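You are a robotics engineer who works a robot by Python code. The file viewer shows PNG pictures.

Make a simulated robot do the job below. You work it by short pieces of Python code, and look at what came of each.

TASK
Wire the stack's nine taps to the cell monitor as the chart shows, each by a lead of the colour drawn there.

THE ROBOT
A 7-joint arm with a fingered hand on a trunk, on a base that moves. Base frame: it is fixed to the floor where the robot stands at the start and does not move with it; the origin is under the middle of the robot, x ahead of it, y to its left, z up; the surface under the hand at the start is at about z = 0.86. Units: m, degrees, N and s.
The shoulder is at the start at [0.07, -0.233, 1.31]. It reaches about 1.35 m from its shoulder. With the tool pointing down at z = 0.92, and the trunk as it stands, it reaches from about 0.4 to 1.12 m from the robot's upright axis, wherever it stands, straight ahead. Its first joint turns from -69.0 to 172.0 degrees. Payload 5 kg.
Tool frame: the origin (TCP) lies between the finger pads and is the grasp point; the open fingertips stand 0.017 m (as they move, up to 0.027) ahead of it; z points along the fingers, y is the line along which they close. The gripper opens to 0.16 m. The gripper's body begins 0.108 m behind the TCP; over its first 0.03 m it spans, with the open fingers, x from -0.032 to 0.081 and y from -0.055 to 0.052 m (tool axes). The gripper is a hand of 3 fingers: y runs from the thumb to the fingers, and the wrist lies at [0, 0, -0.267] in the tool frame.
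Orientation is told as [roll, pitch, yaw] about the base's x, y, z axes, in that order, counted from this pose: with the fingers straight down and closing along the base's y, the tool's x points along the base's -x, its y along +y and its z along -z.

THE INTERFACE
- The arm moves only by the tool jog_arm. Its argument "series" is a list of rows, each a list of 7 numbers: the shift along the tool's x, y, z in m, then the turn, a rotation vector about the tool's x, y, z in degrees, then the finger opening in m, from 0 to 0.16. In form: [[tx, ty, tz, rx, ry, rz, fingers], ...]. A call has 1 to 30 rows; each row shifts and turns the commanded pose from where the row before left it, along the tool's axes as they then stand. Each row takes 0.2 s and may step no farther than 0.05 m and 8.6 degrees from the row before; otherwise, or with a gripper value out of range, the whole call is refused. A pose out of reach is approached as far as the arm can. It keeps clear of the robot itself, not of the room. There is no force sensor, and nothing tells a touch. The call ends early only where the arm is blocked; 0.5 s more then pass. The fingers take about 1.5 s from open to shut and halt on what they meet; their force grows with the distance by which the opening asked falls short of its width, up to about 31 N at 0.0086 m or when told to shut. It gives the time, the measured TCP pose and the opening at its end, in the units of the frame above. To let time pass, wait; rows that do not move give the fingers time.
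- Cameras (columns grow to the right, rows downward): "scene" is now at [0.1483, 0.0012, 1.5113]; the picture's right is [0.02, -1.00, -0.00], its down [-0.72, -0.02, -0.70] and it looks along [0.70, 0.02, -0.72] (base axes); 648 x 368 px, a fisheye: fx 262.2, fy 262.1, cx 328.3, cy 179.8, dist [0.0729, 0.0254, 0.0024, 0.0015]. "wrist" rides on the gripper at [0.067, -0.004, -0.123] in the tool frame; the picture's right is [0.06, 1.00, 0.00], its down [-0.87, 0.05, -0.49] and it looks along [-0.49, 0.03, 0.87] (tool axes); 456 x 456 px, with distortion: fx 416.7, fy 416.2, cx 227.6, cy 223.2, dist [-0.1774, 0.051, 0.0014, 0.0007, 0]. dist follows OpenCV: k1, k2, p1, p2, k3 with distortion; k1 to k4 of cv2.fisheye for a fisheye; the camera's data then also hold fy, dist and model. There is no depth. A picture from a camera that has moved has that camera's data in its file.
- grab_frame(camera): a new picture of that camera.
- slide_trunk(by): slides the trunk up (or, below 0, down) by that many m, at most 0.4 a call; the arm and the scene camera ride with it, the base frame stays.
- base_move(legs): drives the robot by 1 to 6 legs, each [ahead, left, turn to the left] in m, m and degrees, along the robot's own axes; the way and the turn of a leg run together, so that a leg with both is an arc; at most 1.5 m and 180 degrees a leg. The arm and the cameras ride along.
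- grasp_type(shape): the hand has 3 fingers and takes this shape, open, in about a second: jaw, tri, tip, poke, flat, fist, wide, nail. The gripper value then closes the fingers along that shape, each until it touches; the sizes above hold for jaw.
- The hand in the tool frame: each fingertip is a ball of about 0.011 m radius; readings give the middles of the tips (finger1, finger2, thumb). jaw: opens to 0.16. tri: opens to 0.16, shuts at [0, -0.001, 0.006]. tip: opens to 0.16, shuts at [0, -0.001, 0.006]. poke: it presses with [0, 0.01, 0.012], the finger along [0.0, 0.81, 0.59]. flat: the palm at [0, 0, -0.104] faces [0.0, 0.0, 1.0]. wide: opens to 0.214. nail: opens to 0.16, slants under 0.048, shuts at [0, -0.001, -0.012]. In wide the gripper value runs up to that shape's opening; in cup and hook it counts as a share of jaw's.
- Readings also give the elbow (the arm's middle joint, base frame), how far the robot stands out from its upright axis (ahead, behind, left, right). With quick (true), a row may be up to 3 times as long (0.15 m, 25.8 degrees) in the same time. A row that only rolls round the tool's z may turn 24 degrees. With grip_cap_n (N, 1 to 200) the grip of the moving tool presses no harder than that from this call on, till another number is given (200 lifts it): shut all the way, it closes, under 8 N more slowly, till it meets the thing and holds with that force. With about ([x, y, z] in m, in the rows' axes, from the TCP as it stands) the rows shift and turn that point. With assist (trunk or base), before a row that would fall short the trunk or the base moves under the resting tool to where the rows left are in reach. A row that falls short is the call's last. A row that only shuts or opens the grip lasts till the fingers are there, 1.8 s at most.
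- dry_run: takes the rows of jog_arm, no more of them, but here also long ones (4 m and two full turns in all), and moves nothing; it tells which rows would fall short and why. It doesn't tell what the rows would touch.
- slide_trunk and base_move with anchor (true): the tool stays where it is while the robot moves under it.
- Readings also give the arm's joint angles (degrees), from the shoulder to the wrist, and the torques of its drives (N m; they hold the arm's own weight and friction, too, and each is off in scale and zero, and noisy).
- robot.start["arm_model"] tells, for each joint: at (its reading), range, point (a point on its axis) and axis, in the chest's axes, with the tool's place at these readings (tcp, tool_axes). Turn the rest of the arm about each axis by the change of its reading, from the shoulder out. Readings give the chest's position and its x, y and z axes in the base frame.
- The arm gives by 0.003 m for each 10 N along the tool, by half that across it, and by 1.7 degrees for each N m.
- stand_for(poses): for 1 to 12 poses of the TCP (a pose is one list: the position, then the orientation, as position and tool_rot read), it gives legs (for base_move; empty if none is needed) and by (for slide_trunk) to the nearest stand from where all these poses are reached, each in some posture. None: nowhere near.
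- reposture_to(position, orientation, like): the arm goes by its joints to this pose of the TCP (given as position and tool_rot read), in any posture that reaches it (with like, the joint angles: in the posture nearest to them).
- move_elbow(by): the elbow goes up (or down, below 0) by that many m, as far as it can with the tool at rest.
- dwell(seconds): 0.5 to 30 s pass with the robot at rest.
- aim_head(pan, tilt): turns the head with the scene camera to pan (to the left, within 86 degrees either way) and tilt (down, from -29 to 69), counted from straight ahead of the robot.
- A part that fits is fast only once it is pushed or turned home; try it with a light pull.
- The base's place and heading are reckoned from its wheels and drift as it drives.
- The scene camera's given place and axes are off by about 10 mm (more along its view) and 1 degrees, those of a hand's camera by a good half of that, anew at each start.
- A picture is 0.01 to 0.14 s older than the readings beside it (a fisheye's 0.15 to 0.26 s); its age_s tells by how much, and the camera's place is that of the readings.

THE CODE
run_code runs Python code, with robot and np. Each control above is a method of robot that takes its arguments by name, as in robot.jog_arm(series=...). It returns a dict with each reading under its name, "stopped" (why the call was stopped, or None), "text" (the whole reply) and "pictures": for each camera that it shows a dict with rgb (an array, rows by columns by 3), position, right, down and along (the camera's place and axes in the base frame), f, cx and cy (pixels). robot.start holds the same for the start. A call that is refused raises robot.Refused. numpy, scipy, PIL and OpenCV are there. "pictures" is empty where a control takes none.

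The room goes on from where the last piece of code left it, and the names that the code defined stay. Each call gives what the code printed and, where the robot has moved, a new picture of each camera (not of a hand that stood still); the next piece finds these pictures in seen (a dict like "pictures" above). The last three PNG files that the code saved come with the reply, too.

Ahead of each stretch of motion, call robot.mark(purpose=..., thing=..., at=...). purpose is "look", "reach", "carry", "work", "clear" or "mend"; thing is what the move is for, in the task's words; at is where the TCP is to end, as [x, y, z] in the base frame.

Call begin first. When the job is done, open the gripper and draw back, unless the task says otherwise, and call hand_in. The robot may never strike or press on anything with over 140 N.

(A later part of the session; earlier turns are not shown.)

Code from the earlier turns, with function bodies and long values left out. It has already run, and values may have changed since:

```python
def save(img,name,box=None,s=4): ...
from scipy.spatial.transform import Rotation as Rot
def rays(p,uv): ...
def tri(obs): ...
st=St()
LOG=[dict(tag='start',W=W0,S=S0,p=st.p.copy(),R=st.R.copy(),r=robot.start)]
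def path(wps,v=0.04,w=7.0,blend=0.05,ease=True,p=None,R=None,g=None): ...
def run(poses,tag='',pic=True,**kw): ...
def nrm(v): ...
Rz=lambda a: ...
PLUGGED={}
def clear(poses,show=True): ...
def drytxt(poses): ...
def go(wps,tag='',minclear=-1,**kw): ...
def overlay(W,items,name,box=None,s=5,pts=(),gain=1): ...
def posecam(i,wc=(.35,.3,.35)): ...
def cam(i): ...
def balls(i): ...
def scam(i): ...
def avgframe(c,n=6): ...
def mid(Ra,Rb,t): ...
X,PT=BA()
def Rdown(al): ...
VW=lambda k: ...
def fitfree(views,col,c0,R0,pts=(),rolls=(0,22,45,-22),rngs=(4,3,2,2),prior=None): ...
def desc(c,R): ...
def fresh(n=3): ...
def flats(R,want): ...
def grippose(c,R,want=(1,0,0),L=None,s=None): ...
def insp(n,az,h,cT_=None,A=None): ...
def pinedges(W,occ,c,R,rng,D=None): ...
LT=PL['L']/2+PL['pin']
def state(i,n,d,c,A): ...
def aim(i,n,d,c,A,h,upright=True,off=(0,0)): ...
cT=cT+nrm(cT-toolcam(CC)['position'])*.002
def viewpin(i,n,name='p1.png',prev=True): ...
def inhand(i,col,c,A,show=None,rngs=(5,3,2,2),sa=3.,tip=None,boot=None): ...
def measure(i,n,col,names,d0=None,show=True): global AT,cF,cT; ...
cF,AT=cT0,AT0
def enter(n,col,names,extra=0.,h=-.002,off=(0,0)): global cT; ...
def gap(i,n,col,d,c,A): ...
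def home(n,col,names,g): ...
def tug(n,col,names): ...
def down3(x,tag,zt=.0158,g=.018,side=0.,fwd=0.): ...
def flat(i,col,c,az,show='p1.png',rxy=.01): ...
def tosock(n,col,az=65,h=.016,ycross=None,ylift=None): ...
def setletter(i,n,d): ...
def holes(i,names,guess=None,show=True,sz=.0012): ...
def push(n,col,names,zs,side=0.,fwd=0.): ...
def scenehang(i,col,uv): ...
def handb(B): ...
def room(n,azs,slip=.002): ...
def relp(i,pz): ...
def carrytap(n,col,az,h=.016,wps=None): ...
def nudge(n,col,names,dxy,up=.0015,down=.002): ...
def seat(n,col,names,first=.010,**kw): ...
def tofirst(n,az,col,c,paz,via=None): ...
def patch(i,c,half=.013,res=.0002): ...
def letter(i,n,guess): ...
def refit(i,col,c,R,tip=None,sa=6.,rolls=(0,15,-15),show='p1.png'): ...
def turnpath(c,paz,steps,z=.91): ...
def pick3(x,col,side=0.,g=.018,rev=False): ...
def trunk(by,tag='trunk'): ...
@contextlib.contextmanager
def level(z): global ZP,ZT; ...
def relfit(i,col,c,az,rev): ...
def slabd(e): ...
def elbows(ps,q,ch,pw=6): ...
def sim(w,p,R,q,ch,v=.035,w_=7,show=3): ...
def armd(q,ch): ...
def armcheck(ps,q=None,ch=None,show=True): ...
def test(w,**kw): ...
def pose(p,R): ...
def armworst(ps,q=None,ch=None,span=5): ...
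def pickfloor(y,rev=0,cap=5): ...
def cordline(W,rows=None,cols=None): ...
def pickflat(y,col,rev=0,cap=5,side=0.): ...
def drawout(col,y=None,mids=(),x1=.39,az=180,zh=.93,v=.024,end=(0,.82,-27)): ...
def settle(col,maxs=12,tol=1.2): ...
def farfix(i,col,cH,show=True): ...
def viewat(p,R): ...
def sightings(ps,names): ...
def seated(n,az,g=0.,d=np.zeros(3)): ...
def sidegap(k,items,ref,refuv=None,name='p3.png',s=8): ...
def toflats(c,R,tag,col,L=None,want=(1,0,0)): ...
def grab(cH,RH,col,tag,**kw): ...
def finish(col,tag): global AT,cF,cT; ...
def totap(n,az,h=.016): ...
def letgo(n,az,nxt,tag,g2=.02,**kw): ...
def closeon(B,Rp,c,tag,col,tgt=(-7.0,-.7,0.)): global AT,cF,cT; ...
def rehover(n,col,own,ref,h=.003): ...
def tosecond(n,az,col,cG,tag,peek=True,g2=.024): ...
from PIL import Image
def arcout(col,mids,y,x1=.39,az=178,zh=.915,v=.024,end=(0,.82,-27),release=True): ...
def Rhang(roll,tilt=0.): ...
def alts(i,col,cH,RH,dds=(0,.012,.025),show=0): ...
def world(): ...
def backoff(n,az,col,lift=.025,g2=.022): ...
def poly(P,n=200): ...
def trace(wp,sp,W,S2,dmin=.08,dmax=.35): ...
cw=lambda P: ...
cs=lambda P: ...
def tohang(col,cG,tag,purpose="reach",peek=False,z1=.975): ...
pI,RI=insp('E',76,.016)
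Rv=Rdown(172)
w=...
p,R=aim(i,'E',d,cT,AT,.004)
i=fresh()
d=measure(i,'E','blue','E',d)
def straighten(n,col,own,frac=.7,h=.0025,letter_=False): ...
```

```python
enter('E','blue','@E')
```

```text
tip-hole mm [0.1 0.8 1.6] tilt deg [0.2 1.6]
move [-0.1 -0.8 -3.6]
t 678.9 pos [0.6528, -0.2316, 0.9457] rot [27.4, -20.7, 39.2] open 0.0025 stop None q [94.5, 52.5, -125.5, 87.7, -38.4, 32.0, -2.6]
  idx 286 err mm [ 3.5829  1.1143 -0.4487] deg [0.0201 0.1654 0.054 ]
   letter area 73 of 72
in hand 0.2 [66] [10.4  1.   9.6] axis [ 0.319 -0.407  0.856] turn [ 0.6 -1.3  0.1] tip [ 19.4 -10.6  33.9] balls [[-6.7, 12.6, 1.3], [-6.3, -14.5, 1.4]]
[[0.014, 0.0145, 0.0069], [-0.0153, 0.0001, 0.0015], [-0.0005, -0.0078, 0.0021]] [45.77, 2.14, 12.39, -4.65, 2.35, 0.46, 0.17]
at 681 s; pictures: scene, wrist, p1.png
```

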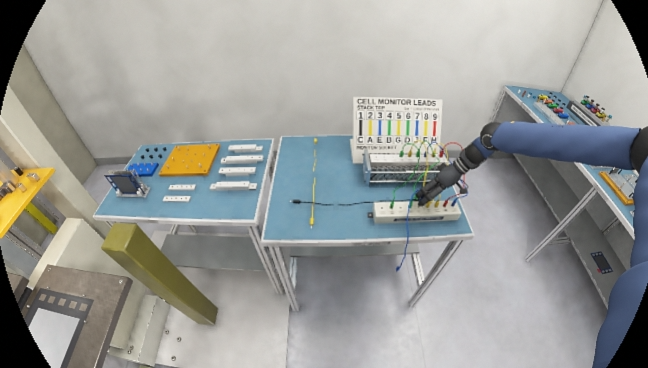

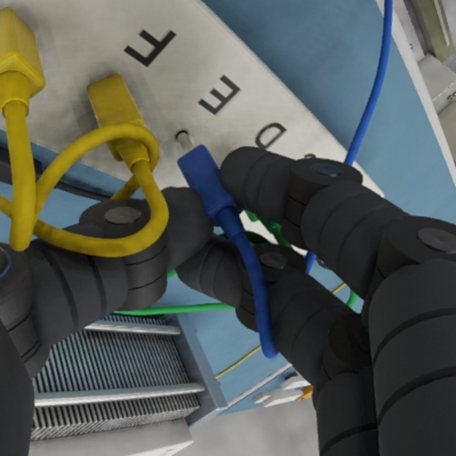

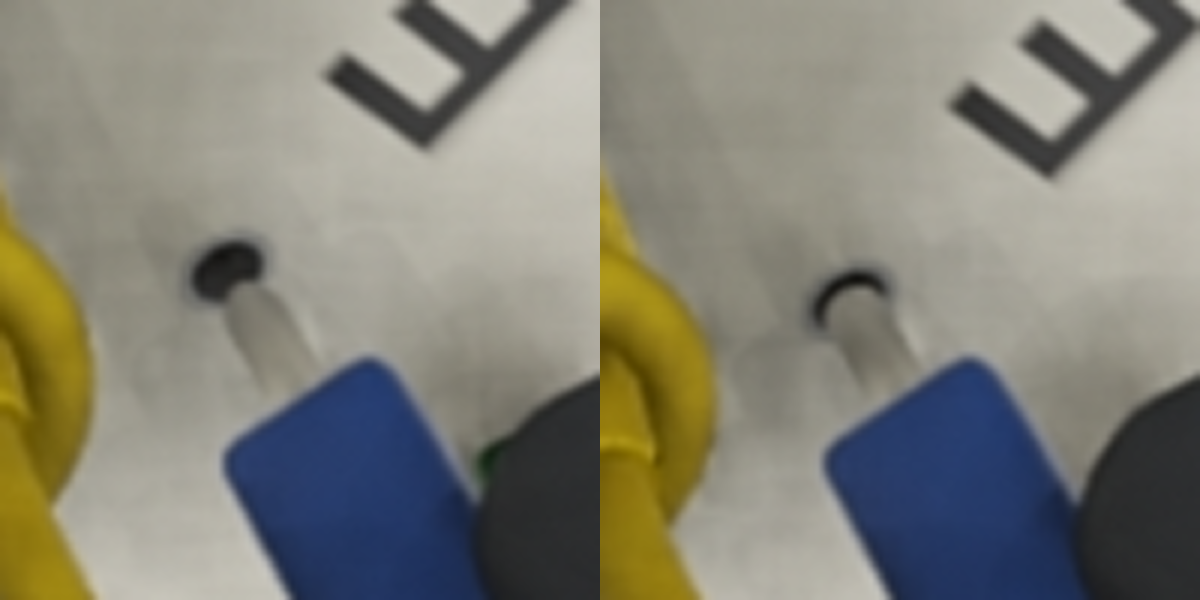

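```python
st.cA=(cF,AT)
g=push('E','blue','@E',(.003,.007,.011))
if .002<g<.009:
    g=home('E','blue','@E',g+.0013)
    print('lag',posecam(len(LOG)-1)[1][2]-st.p[2])
    if g<.0012: g=tug('E','blue','@E')
print(g)
```

```text
t 683.9 pos [0.6513, -0.2323, 0.9368] rot [27.6, -20.9, 39.1] open 0.0025 stop None q [93.7, 52.3, -125.4, 87.1, -38.1, 32.1, -2.9]
  idx 287 err mm [2.0829 0.4143 1.6513] deg [0.2913 0.1282 0.0254]
   letter area 71 of 72
[[0.014, 0.0145, 0.0069], [-0.0153, 0.0001, 0.0015], [-0.0005, -0.0078, 0.0021]] [44.16, 3.57, 8.49, -3.13, 1.45, -0.5, 0.21]
gap mm 6.0 tilt [-0.7  0.6] lat [-0.3  0.1] 0.12 [38] 15
t 684.9 pos [0.653, -0.2323, 0.929] rot [27.7, -20.8, 39.0] open 0.0033 stop None q [92.5, 51.7, -125.2, 85.8, -37.6, 32.6, -3.3]
  idx 288 err mm [3.7829 0.4143 9.6921] deg [ 0.301   0.2645 -0.0393]
   letter area 74 of 72
[[0.0151, 0.0161, 0.0071], [-0.0155, 0.0016, 0.002], [0.0002, -0.0059, 0.0015]] [31.87, -0.17, 1.0, -3.37, 0.35, -1.92, 0.08]
gap mm 0.1 tilt [-0.4  0.4] lat [-0.2  0.1] 0.12 [35] 15
lag 0.00927424524198528
t 685.9 pos [0.6532, -0.2335, 0.9306] rot [27.4, -20.8, 39.1] open 0.0028 stop None q [92.9, 52.1, -125.0, 86.6, -38.0, 31.8, -3.2]
  idx 289 err mm [ 3.9829 -0.7857  0.1   ] deg [ 0.0833  0.0878 -0.0459]
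   letter area 74 of 72
[47.59, 2.36, 8.29, 0.13, 1.72, 0.64, 0.53]
gap mm 0.1 tilt [-0.2  0.3] lat [-0.2  0.1] 0.13 [41] 15
0.00011739627011250184
at 686 s; pictures: scene, wrist, p2.png, p1.png
```

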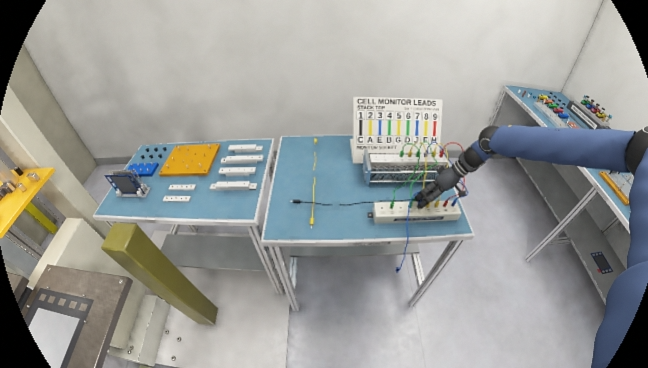

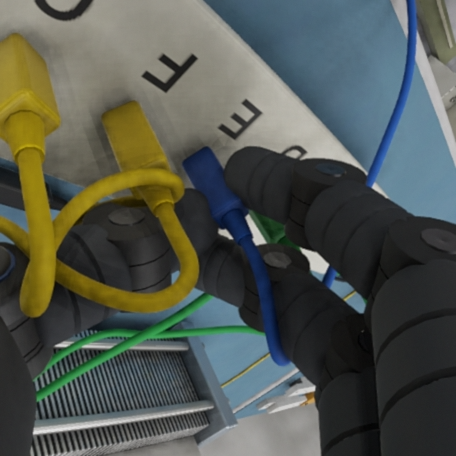

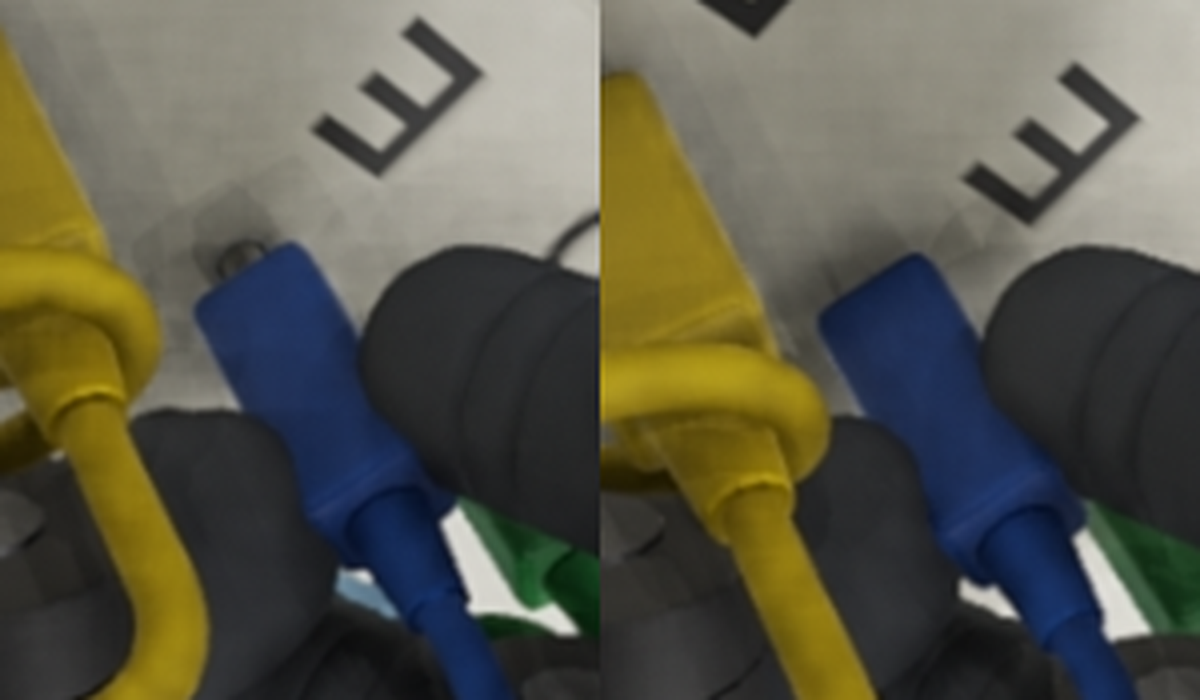

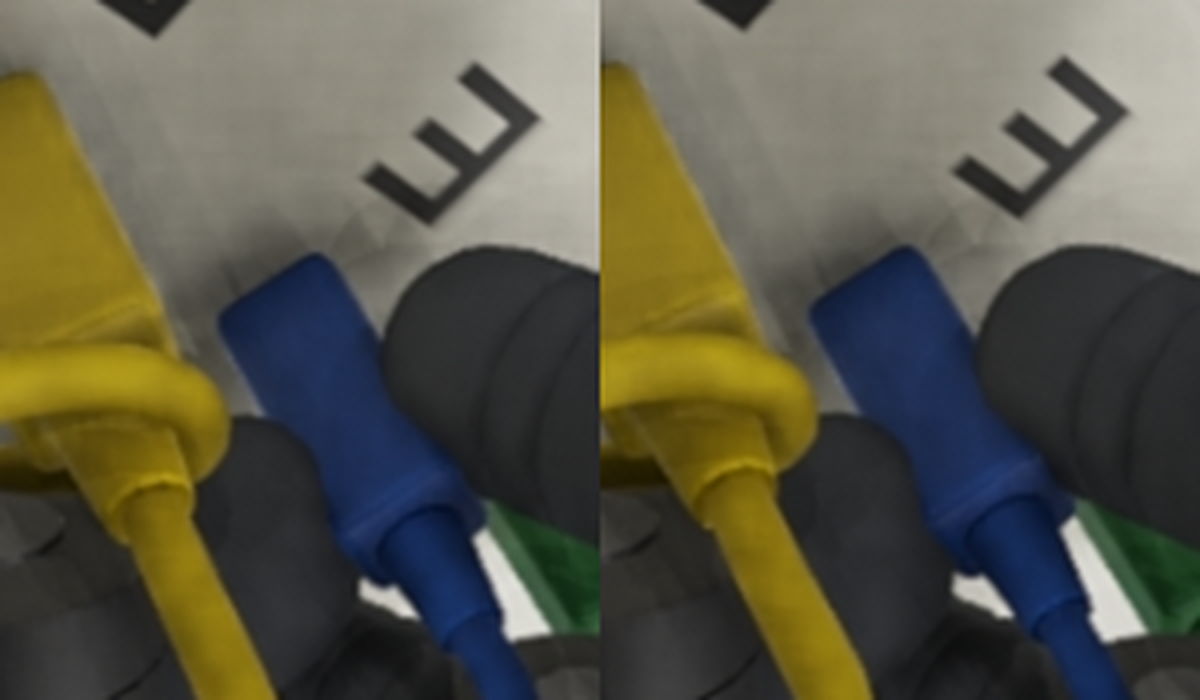

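```python
p=st.p.copy();R=st.R;pE,RE=p.copy(),R.copy()
robot.mark(purpose="clear",thing="the blue plug in socket E",at=list(p-R[:,2]*.05+R[:,0]*.015+[0,0,.012]))
ps=[(p,R,.013)]+path([(p-R[:,2]*.010+R[:,0]*.004+[0,0,.001],R,.019),(p-R[:,2]*.024+R[:,0]*.008+R[:,1]*.002+[0,0,.003],R,.030)],v=.012,p=p,g=.013,blend=.005)
b=clear(ps)
for q in ps: print({k:round(float(v[0])*1e3,1) for k,v in clear([q],False).items() if v[0]<.01})
run(ps,'Erel');k=fresh();save(cam(k)['rgb'],'p1.png',None,2)
```

```text
rows 5 clear: {'mon': (np.float64(0.3), 0, 3), 'pF': (np.float64(-3.4), 4, 3), 'pH': (np.float64(37.4), 4, 3), 'pD': (np.float64(-2.5), 0, 2), 'pG': (np.float64(13.6), 4, 3)}
{'mon': 0.3, 'pF': 6.6, 'pD': -2.5}
{'mon': 3.0, 'pF': 4.6, 'pD': 0.4}
{'mon': 8.5, 'pF': 0.8, 'pD': 8.6}
{'pF': -2.5}
{'pF': -3.4}
t 688.0 pos [0.6476, -0.2501, 0.951] rot [27.4, -20.9, 39.2] open 0.0375 stop None q [94.8, 54.0, -125.2, 87.8, -39.9, 32.6, -4.2]
  idx 290 err mm [ 4.4803 -0.5189 -0.4536] deg [0.1464 0.0103 0.0542]
at 688 s; pictures: scene, wrist, p1.png
```

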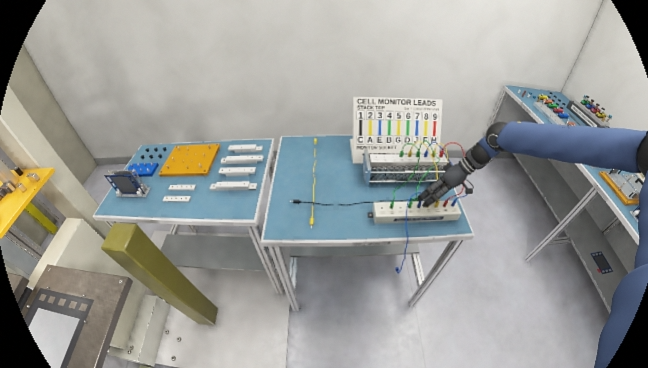

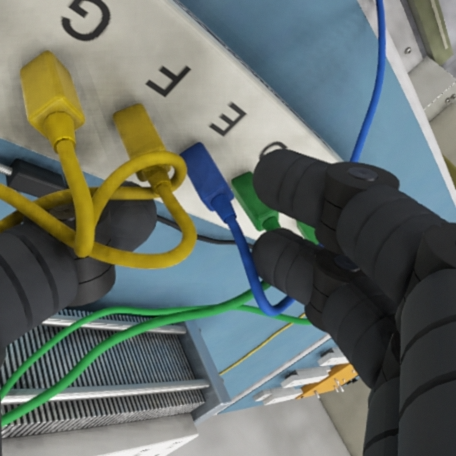

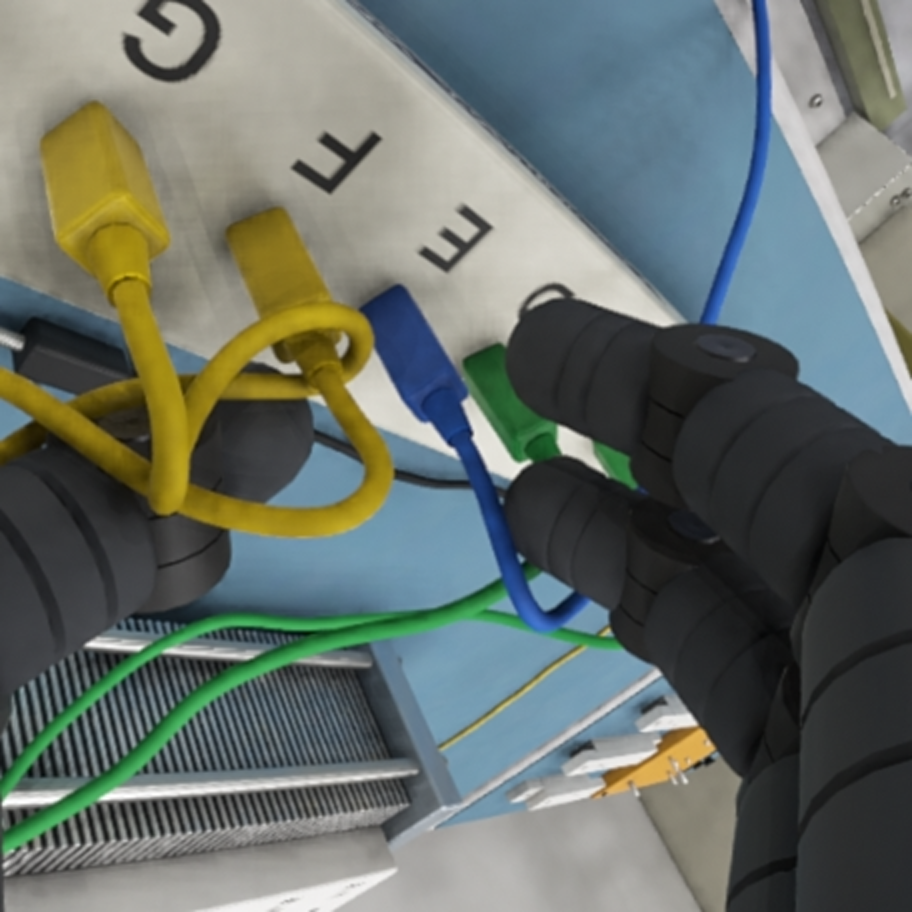

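```python
r=LOG[k]['r'];print(r['fingertips'],r['joint torques']);print(balls(k).round(4));print(PT['F'],PT['G'])
_,pc,Rc=posecam(k);H=handb(np.array(r['fingertips']));P=H[:,:3]@Rc.T+pc;m=H[:,4]==3;print(np.c_[P[m],H[m,3]][::3].round(3))
S=dict(scam(k));S['rgb']=np.clip(avgframe('scene',10),0,255).astype(np.uint8);save(S['rgb'],'p2.png',(395,150,475,220),12)
save(cam(k)['rgb'],'p1.png',(0,60,230,330),4,)
print(Rc.round(2))
```

```text
[[0.0141, 0.0263, 0.0058], [-0.0156, 0.0301, 0.0058], [0.0, -0.0318, 0.0052]] [46.61, 0.03, 10.55, -1.53, 2.09, 0.7, 0.33]
[[ 0.6168 -0.2397  0.9524]
 [ 0.6357 -0.22    0.9647]
 [ 0.667  -0.2657  0.933 ]]
[ 0.6453 -0.2667  0.9055] [ 0.647  -0.3025  0.9055]
[[ 0.667 -0.266  0.933  0.012]
 [ 0.673 -0.275  0.937  0.012]
 [ 0.678 -0.284  0.94   0.012]
 [ 0.681 -0.291  0.946  0.012]
 [ 0.682 -0.301  0.961  0.012]
 [ 0.684 -0.312  0.975  0.012]
 [ 0.682 -0.317  0.988  0.013]
 [ 0.679 -0.326  1.008  0.013]]
[[-0.72 -0.69 -0.05]
 [-0.59  0.58  0.56]
 [-0.36  0.43 -0.83]]
at 688 s; pictures: p2.png, p1.png
```

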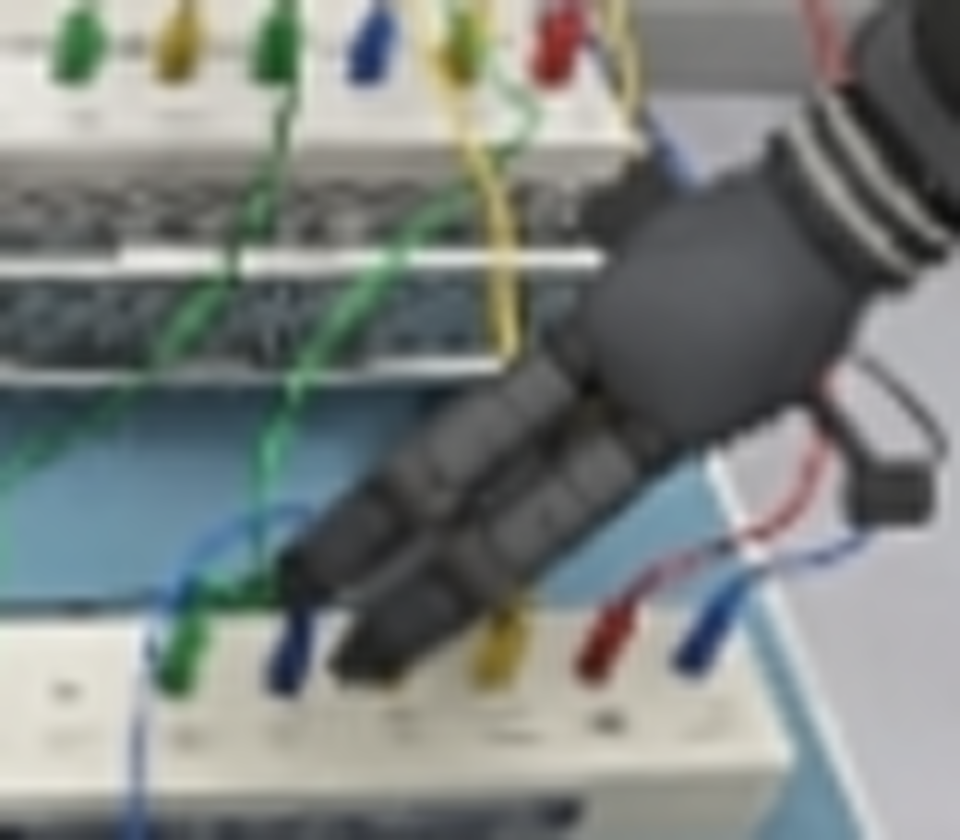

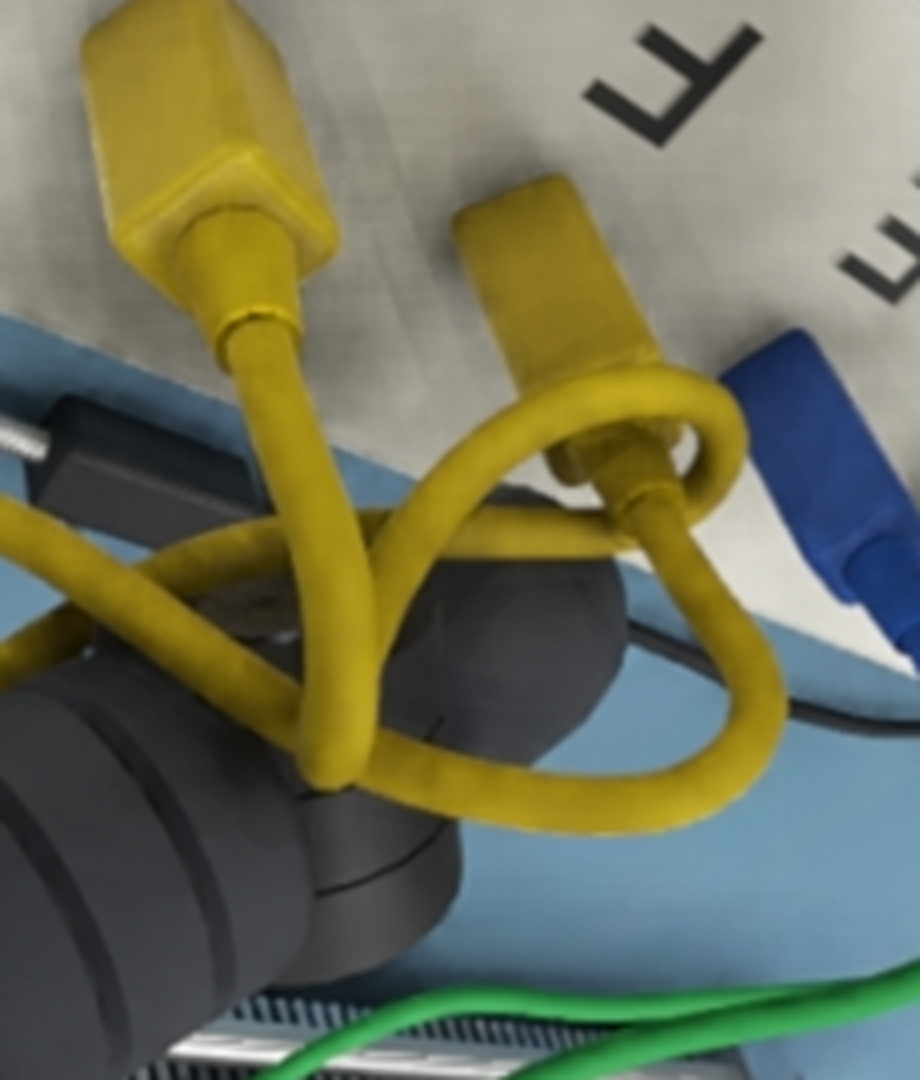

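```python
p=st.p.copy();R=st.R
ps=[(p+[0,0,.002],R,.046)]+path([(p+[0,-.001,.03],R,.046),(p+[-.006,-.006,.068],R,.044)],v=.02,p=p+[0,0,.002],g=.046,blend=.008)
b=clear(ps);run(ps,'Erel2');PLUGGED['E']=76;k=fresh();save(cam(k)['rgb'],'p1.png',None,2);save(LOG[k]['S']['rgb'],'p2.png',(370,130,480,290),6)
```

```text
rows 6 clear: {'mon': (np.float64(16.2), 0, 3), 'pF': (np.float64(2.6), 0, 3), 'pH': (np.float64(36.4), 0, 3), 'pD': (np.float64(25.9), 0, 2), 'pG': (np.float64(14.9), 0, 3)}
t 690.7 pos [0.6391, -0.2559, 1.0207] rot [27.4, -20.9, 39.1] open 0.0453 stop None q [100.8, 56.7, -125.0, 91.7, -44.5, 33.5, -3.2]
  idx 291 err mm [ 1.9803 -0.3189  1.2464] deg [ 0.1464  0.0102 -0.0458]
at 691 s; pictures: scene, wrist, p1.png, p2.png
```

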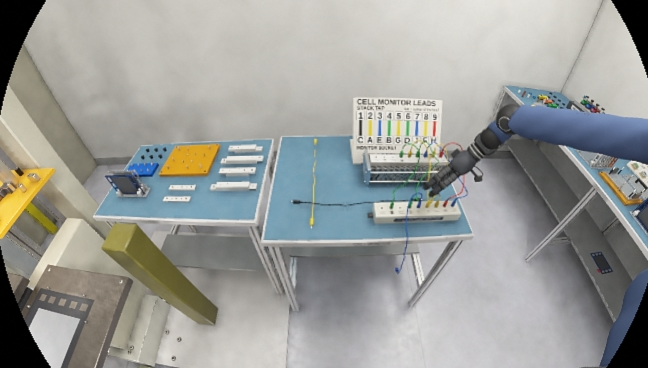

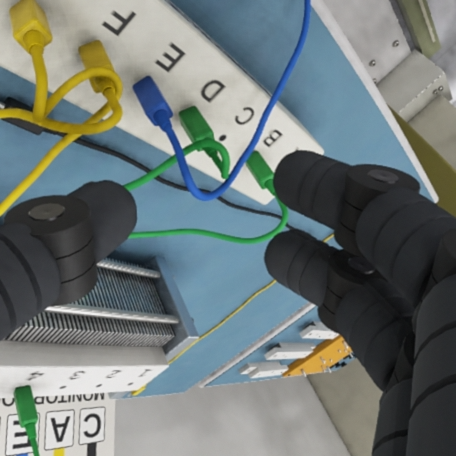

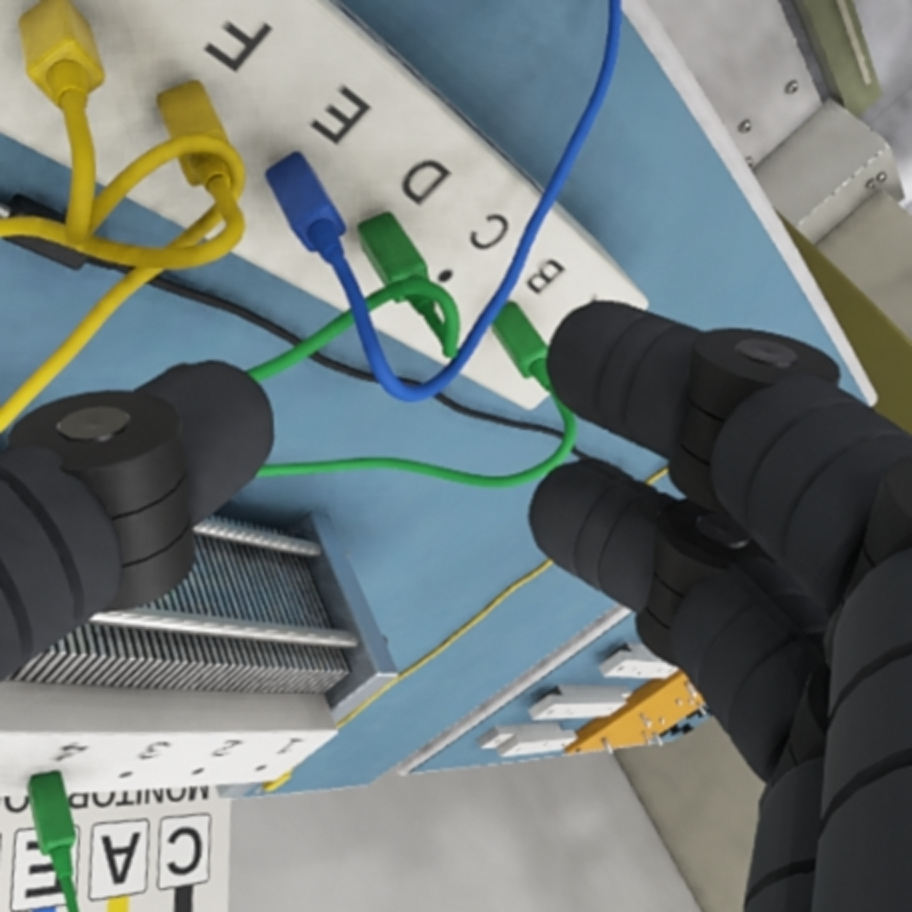

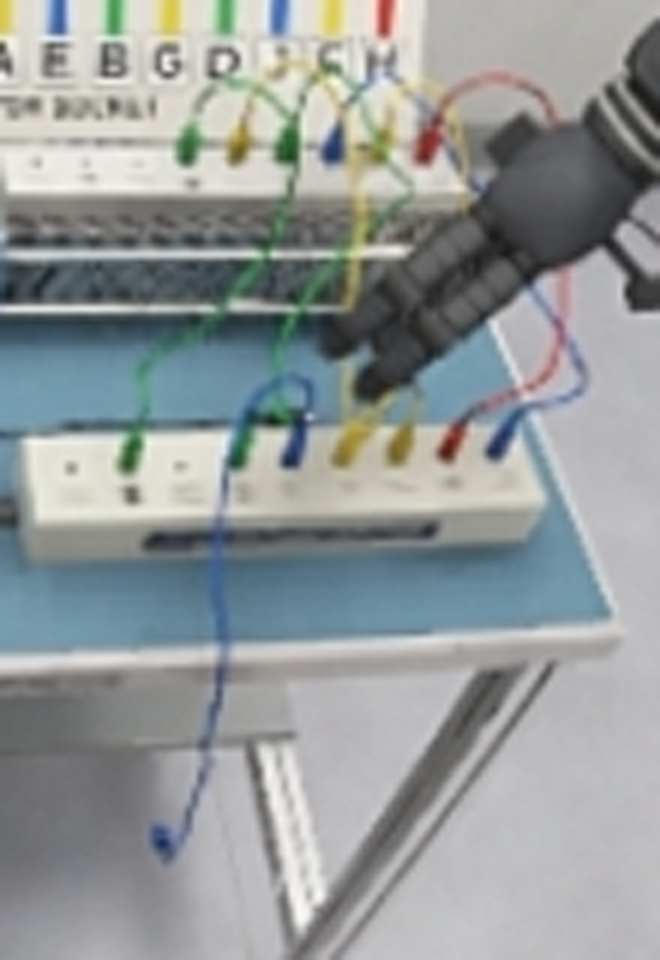

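```python
cG=scenehang(k,'blue',(397,270))+[.004,0,-.012]
cH,RH=tohang('blue',cG,'b2c',peek=True,z1=1.01)
sidegap(st.side,[('G','yellow'),('F','yellow'),('E','blue'),('D','green')],'C',s=6)
save(cam(len(LOG)-1)['rgb'],'p2.png',None,2)
```

```text
hanging plug near [[397. 270.]] [ 0.502  -0.1814  0.6426]
rows 15 clear: {}
t 693.2 pos [0.4406, -0.2309, 0.8952] rot [21.1, -24.7, -2.6] open 0.0387 stop None q [85.4, 74.8, -128.5, 125.8, -18.7, -22.4, 26.7]
  idx 292 err mm [2.6963 0.4263 2.0871] deg [-0.1624  0.3159 -0.2639]
t 695.1 pos [0.4532, -0.1876, 0.6739] rot [19.6, -29.3, -31.8] open 0.0387 stop None q [56.9, 52.5, -124.8, 108.7, 11.2, -50.7, 38.7]
  idx 293 err mm [-0.3922 -2.1093  3.1765] deg [0.1026 0.3127 0.0727]
spread px 0.1
   (0.18, [42]) c [ 0.4968 -0.1797  0.6546] droop 74.7 az 326.4 left [ 0.06  0.99 -0.14]
   (0.2, [49]) c [ 0.5495 -0.1877  0.6212] droop 73.5 az 330.9 left [-0.63  0.73 -0.27]
   (0.2, [49]) c [ 0.5496 -0.1877  0.6211] droop 73.5 az 330.8 left [-0.63  0.73 -0.27]
ref off px [ 2.1  -0.03]
G gap -0.62 az 91 [-0.01 -1.83] [22] 0.2
F gap -0.62 az 35 [ 0.   -2.39] [39] 0.23
E gap -0.68 az 70 [ 0.  -1.9] [50] 0.31
D gap -0.46 az 57 [ 0.01 -1.17] [47] 0.62
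at 695 s; pictures: scene, wrist, p1.png, p3.png, p2.png
```

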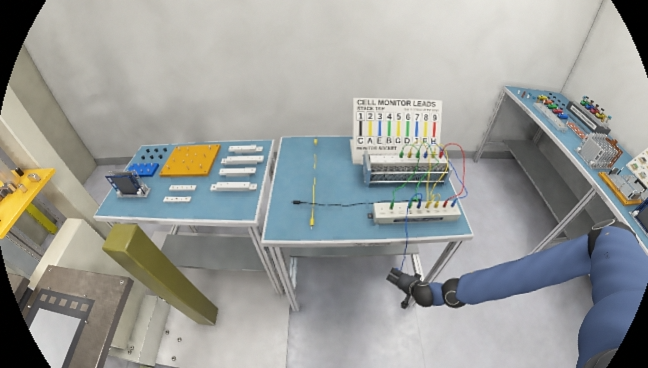

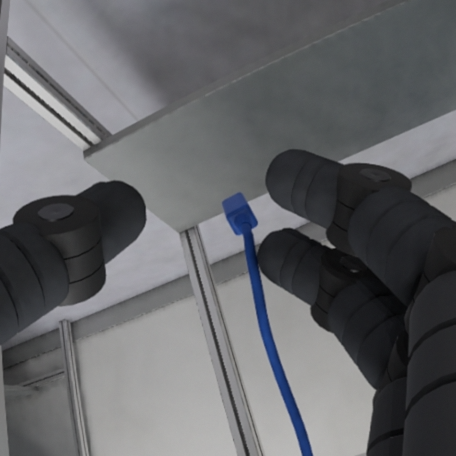

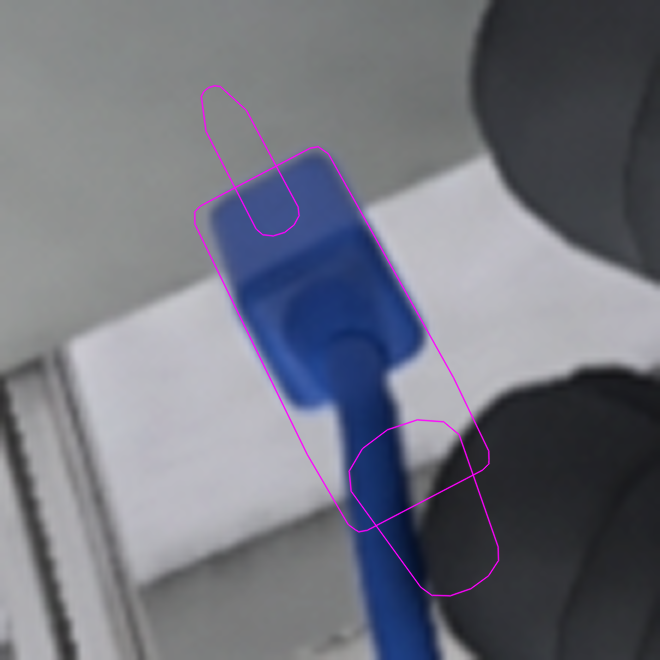

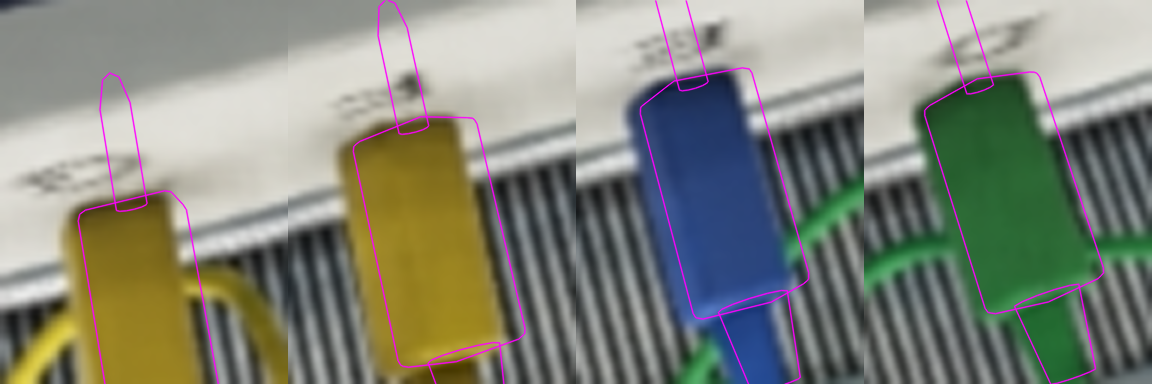

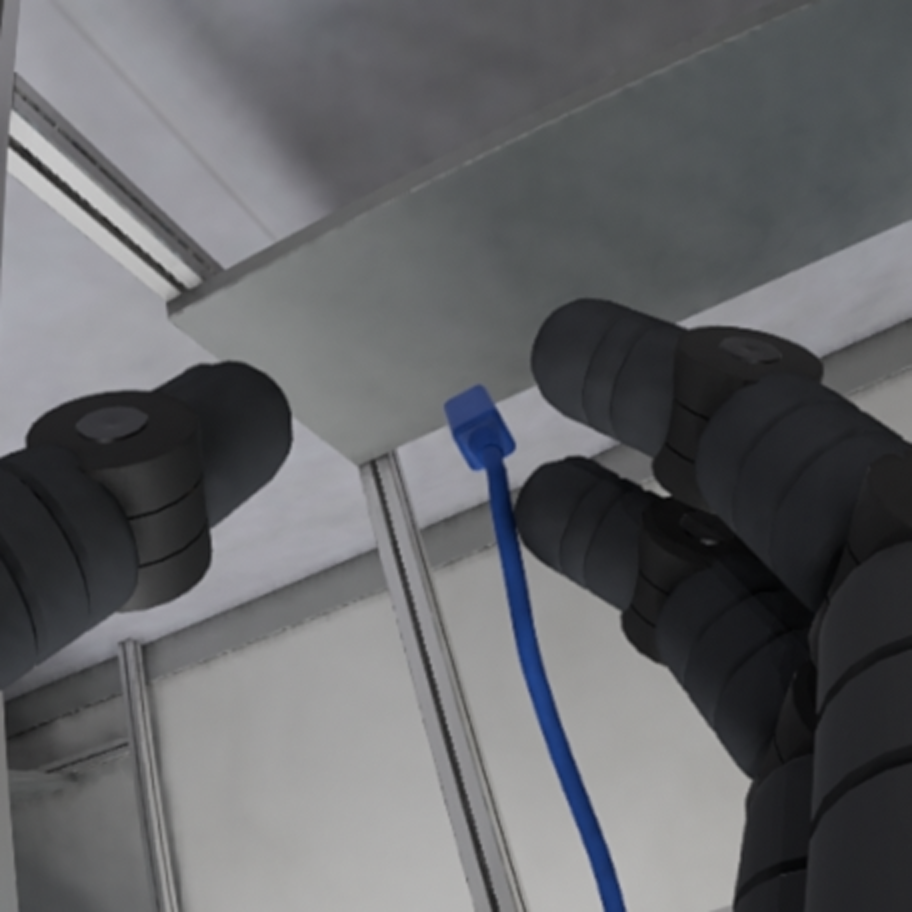

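```python
i=len(LOG)-1;W,occ=VW(i);u=np.array([[238.5,211.]]);ray=rays(W,u)[0];print('view',ray,np.degrees(np.arccos(-ray[2])))
out=[]
for dist in (.19,.205,.22):
  for tl in (35,45):
    for ro in (0,10,20):
        out+=fitfree([(W,occ)],'blue',W['position']+ray*dist,Rz(-ro)@Rhang(0,tl),rolls=(0,-8),rngs=(4,3,3,2,2))
out.sort(key=lambda a:a[0]);ims=[];uu=[]
for a in out:
    if all(np.linalg.norm(a[3]-b[3])>.003 for b in uu): uu.append(a)
for a in uu[:3]:
    print(a[1:3],desc(a[3],flats(a[4],np.array([.7,0,.7]))),np.linalg.norm(a[3]-W['position']));ims.append(overlay(W,[(a[3],a[4])],None,(210,180,270,245),8,gain=1.5))
Image.fromarray(np.concatenate(ims,1)).save('p1.png')
S=dict(scam(k));print(tri([(W,(238.5,211)),(S,(396.7,269.7))]));print(tri([(W,(244.5,225)),(S,(398,273))]))
```

```text
view [ 0.8689 -0.1195 -0.4803] 61.29546132960006
(0.17, [41]) c [ 0.5158 -0.1829  0.6414] droop 65.0 az 339.6 left [ 0.24  0.97 -0.05] 0.20421571293489585
(0.2, [43]) c [ 0.5039 -0.1811  0.6453] droop 45.0 az 350.9 left [ 0.03  0.99 -0.12] 0.19175104950282465
(0.26, [39]) c [ 0.5178 -0.1835  0.6378] droop 52.2 az 344.8 left [ 0.23  0.97 -0.03] 0.20765878092161616
(array([ 0.513 , -0.1841,  0.6402]), [array([-3.3,  2.4]), array([-0.5,  0.1])])
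(array([ 0.4872, -0.1811,  0.6618]), [array([-6. ,  4.4]), array([-0.7,  0.1])])
at 695 s; pictures: p1.png
```

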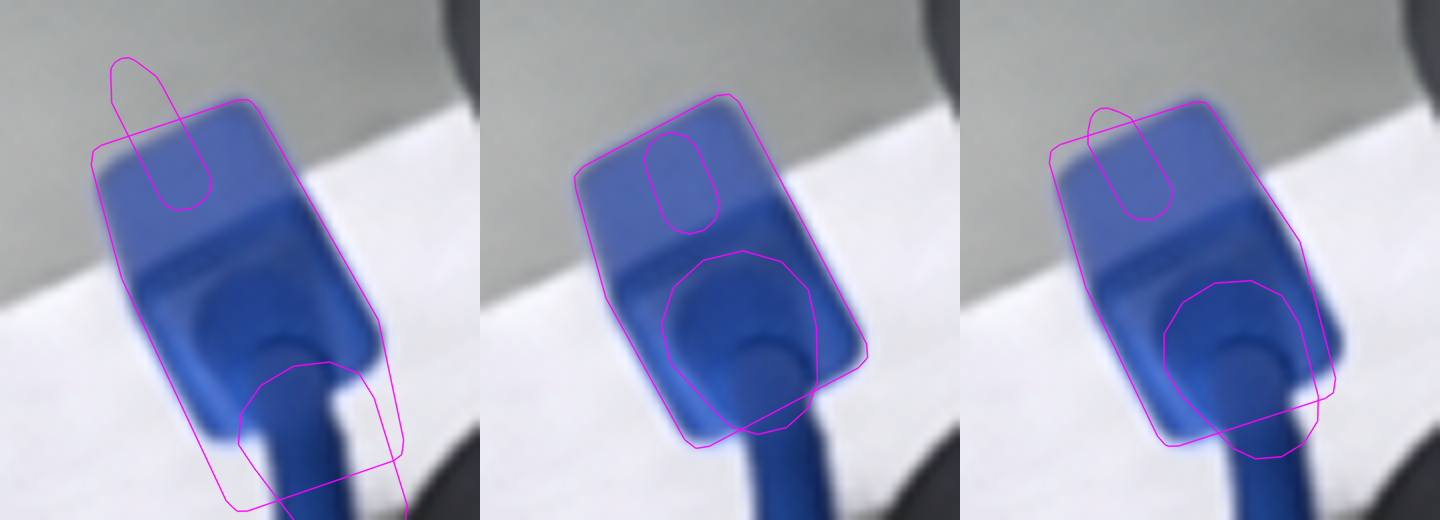

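```python
a=uu[1];wv=np.array([.7,0,.7]);RH=flats(a[4],wv);cH=W['position']+nrm(a[3]-W['position'])*.198
k0=len(LOG)-1;p,Rh,Rp=grippose(cH,RH,wv);print(p,Rh.round(2))
robot.mark(purpose="reach",thing="the blue lead's other plug, hanging at the edge",at=list(p))
ps=path([(p-Rh[:,2]*.028-Rp[:,2]*.006+Rp[:,1]*.002,mid(st.R,Rh,.85),.038),(p-Rp[:,2]*.003+Rp[:,1]*.002,Rh,.038)],v=.016,w=6.5,blend=.008)
b=clear(ps);t=drytxt(ps);print(t[:300]);assert 'every row' in t
run(ps,'b2c_at');i=fresh()
o2=fitfree([VW(k0),VW(i)],'blue',cH,Rp,rolls=(0,12,-12),rngs=(10,8,6,4,3,3,2,2))[0];c2,R2=o2[3],flats(o2[4],wv);print('two',o2[1:3],desc(c2,R2))
o=fitfree([VW(i)],'blue',c2,R2,rolls=(0,8,-8),rngs=(5,3,3,2,2))[0];c1,R1=o[3],flats(o[4],wv);print('one',o[1:3],desc(c1,R1))
B=.75*relp(i,(c1,R1))+.25*relp(i,(c2,R2));print(np.round(B,1).tolist());overlay(cam(i),[(c1,R1)],'p2.png',(140,95,290,275),4,gain=1.3)
print('rel turn',np.degrees(Rot.from_matrix(Rp.T@R1).as_rotvec()))
```

```text
[ 0.5006 -0.184   0.6553] [[-0.17  0.08  0.98]
 [ 0.35  0.94 -0.02]
 [-0.92  0.34 -0.18]]
rows 9 clear: {}
every row is in reach
t 697.3 pos [0.4999, -0.1807, 0.6526] rot [61.2, -66.7, -64.2] open 0.0387 stop None q [23.0, 38.2, -104.6, 79.5, 77.8, -24.8, -14.9]
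  idx 294 err mm [ 1.4217  1.4817 -0.3843] deg [ 0.143   0.3568 -0.0747]
two (0.21, [38, 132]) c [ 0.5099 -0.1815  0.6421] droop 46.4 az 346.0 left [ 0.09  0.99 -0.14]
one (0.16, [132]) c [ 0.506  -0.1806  0.6415] droop 44.0 az 346.1 left [ 0.13  0.99 -0.12]
[[-11.3, 31.5, 3.7], [-25.2, 18.2, 26.6], [1.2, -29.3, -4.3]]
rel turn [ 3.9906 -0.4026 -3.4876]
at 697 s; pictures: scene, wrist, p2.png
```

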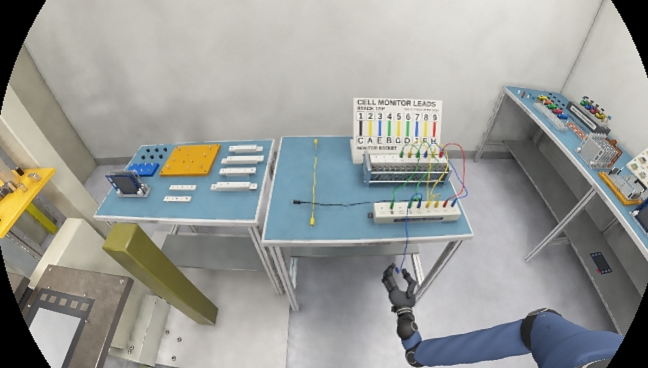

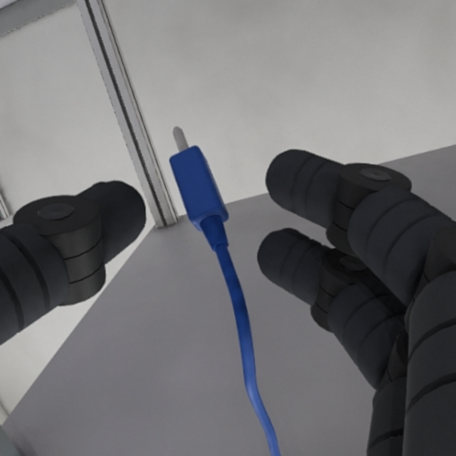

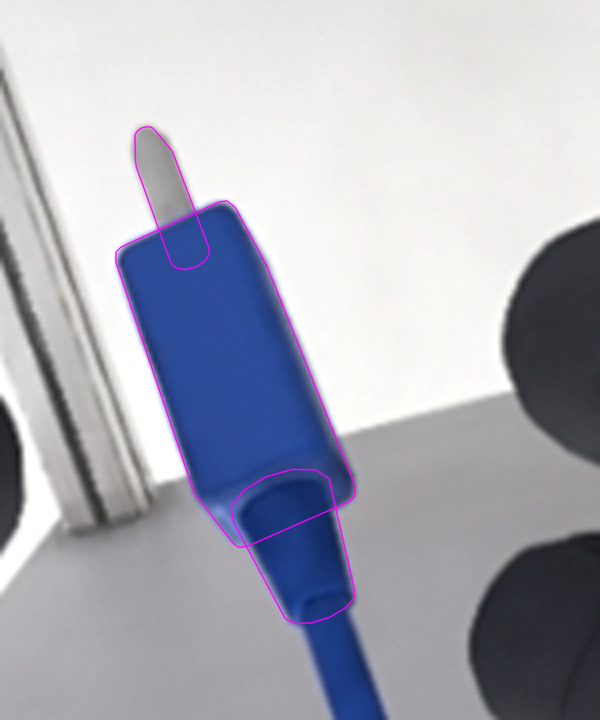

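```python
closeon(B,R1,c1,'b2cclose','blue',tgt=(-7.4,-.7,0.))
```

```text
shift [-2.4 -1.8  0.3]
t 699.4 pos [0.4974, -0.1835, 0.6557] rot [61.2, -66.8, -64.2] open 0.0028 stop None q [22.1, 38.8, -102.9, 80.3, 77.2, -23.9, -15.5]
  idx 295 err mm [0.5914 0.042  0.6115] deg [ 0.053   0.3132 -0.0749]
[[0.0151, 0.0129, 0.0084], [-0.0154, -0.0017, 0.0005], [-0.0002, -0.0109, 0.0026]]
in hand 0.19 [69] [ 9.9 -1.1 10.5] axis [ 0.325 -0.441  0.837] turn [ 1.1 -2.8 -3. ] tip [ 19.1 -13.6  34.2] balls [[-6.3, 13.7, 1.3], [-5.6, -15.1, -0.9]]
at 699 s; pictures: scene, wrist, p1.png
```

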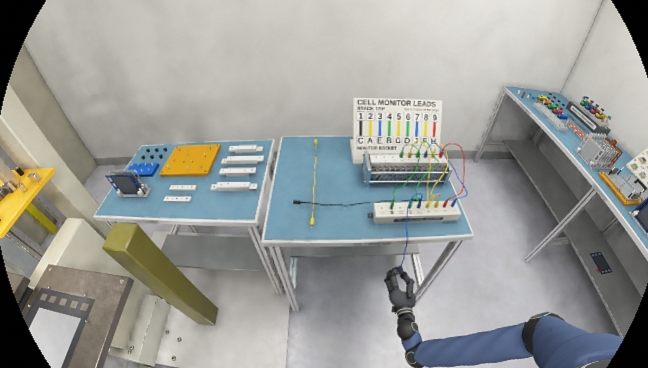

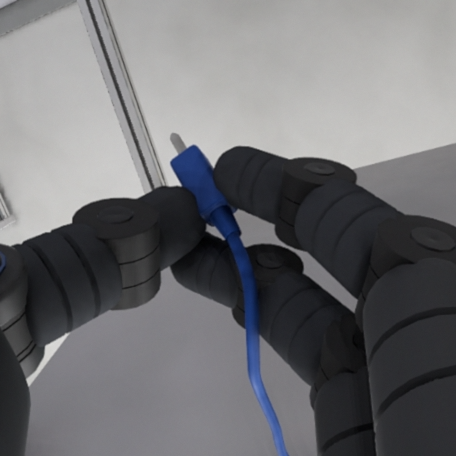

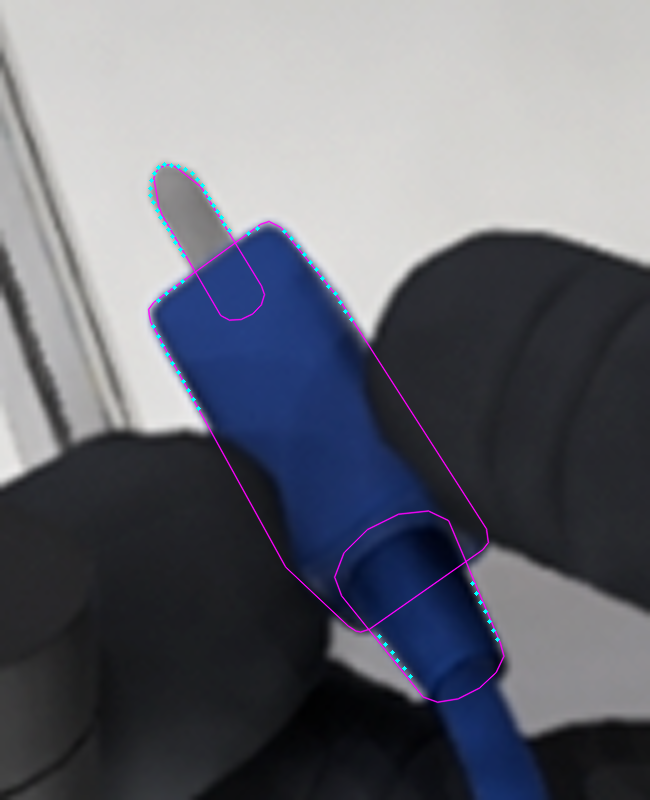

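```python
st.q0=-6.0
print([j['range'] for j in robot.start['arm_model']['joints']] if isinstance(robot.start['arm_model'],dict) and 'joints' in robot.start['arm_model'] else robot.start['arm_model'])
room('3',[290,294,298,303,308])
Ru=grippose(cH,Rhang(0,0))[1]
def totap2(n,az,h=.016):
    pI,RI=insp(n,az,h);p0=st.p;Rv=Rdown(135)
    return [((.47,p0[1],p0[2]+.06),mid(st.R,Ru,.7),None),((.45,p0[1],.92),mid(Ru,Rv,.5),None),((.52,(p0[1]*2+pI[1])/3,1.12),mid(Rv,RI,.3),None),((.70,(p0[1]+2*pI[1])/3+.01,1.18),mid(Rv,RI,.85),None),(pI+[-.012,.008,.06],RI,None),(pI,RI,None)]
for az in (294,298,303):
    ps=path(totap2('3',az),v=.037,w=6,blend=.04);clear(ps);print(az,drytxt(ps)[:400])
```

```text
{'at': [120.98, -4.05, -103.34, 93.29, -72.46, 29.75, 98.33], 'range': [[-66.0, 170.0], [-23.0, 147.0], [-147.0, 147.0], [2.0, 144.0], [-84.0, 84.0], [-115.0, 115.0], [-172.0, 172.0]], 'point': [[0.0641, -0.1444, 0.0009], [0.0641, -0.2324, 0.001], [0.2078, -0.2204, 0.0881], [0.5453, -0.1559, 0.2827], [0.5826, 0.2581, 0.1901], [0.6295, 0.2648, 0.1087], [0.6299, 0.2647, 0.0537]], 'axis': [[0.0, -1.0, 0.0006], [0.5186, -0.0006, -0.855], [0.8529, 0.071, 0.5172], [-0.5185, 0.2307, 0.8234], [0.855, 0.1266, 0.503], [-0.145, 0.9894, -0.0026], [0.008, -0.0014, -1.0]], 'slides': [False, False, False, False, False, False, False], 'tcp': [0.6316, 0.2644, -0.158], 'tool_axes': [[-1.0, -0.0002, -0.008], [-0.0002, 1.0, -0.0014], [0.008, -0.0014, -1.0]]}
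290 {'panel': [6, 4, 2], '6': [75, 71, 68], '5': [40, 35, 32], '4': [7, 2, -1]}
294 {'panel': [6, 4, 2], '6': [74, 71, 69], '5': [39, 35, 33], '4': [6, 1, 0]}
298 {'panel': [6, 4, 2], '6': [73, 71, 69], '5': [38, 35, 34], '4': [4, 0, 1]}
303 {'panel': [6, 4, 2], '6': [72, 71, 70], '5': [37, 35, 35], '4': [3, 0, 2]}
308 {'panel': [6, 4, 2], '6': [71, 71, 71], '5': [36, 35, 36], '4': [2, 0, 4]}
rows 30 clear: {'strip': (np.float64(33.7), 29, 3), 'table': (np.float64(30.0), 7, 2), 'p4': (np.float64(23.3), 29, 3)}
294 every row is in reach
rows 30 clear: {'strip': (np.float64(33.7), 29, 3), 'table': (np.float64(30.2), 7, 2), 'p4': (np.float64(22.1), 29, 3)}
298 every row is in reach
rows 29 clear: {'strip': (np.float64(33.7), 28, 3), 'table': (np.float64(30.1), 7, 2), 'p4': (np.float64(20.7), 28, 3)}
303 every row is in reach
at 699 s; pictures: scene, wrist
```

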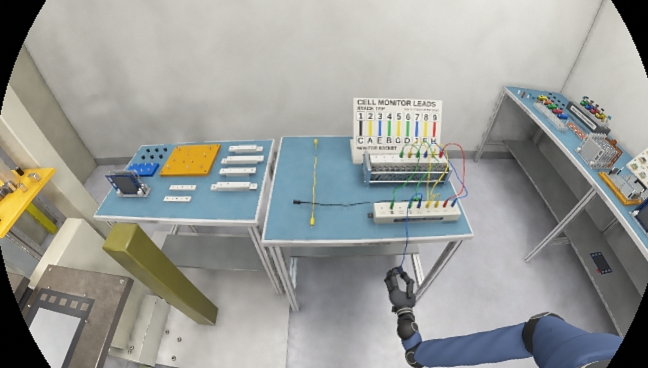

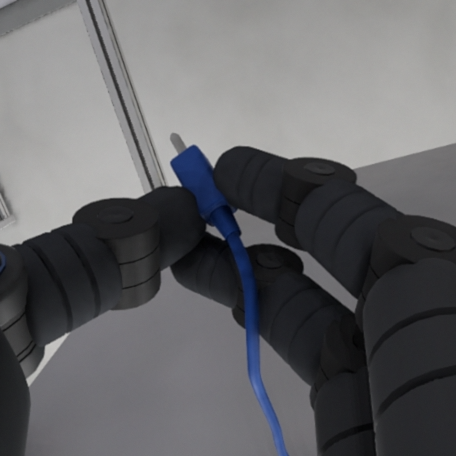

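```python
carrytap('3','blue',295,wps=totap2('3',295))
```

```text
rows 30 clear: {'strip': (np.float64(33.7), 29, 3), 'table': (np.float64(30.1), 7, 2), 'p4': (np.float64(23.0), 29, 3)}
t 707.0 pos [0.8563, -0.1507, 1.0283] rot [27.5, -18.9, -104.1] open 0.0025 stop None q [97.9, 20.8, -122.6, 78.3, -70.4, -19.2, 158.6]
  idx 296 err mm [ 3.0909  1.9736 -1.7183] deg [ 0.1044  0.2497 -0.1257]
at 707 s; pictures: scene, wrist, p1.png, p2.png
```

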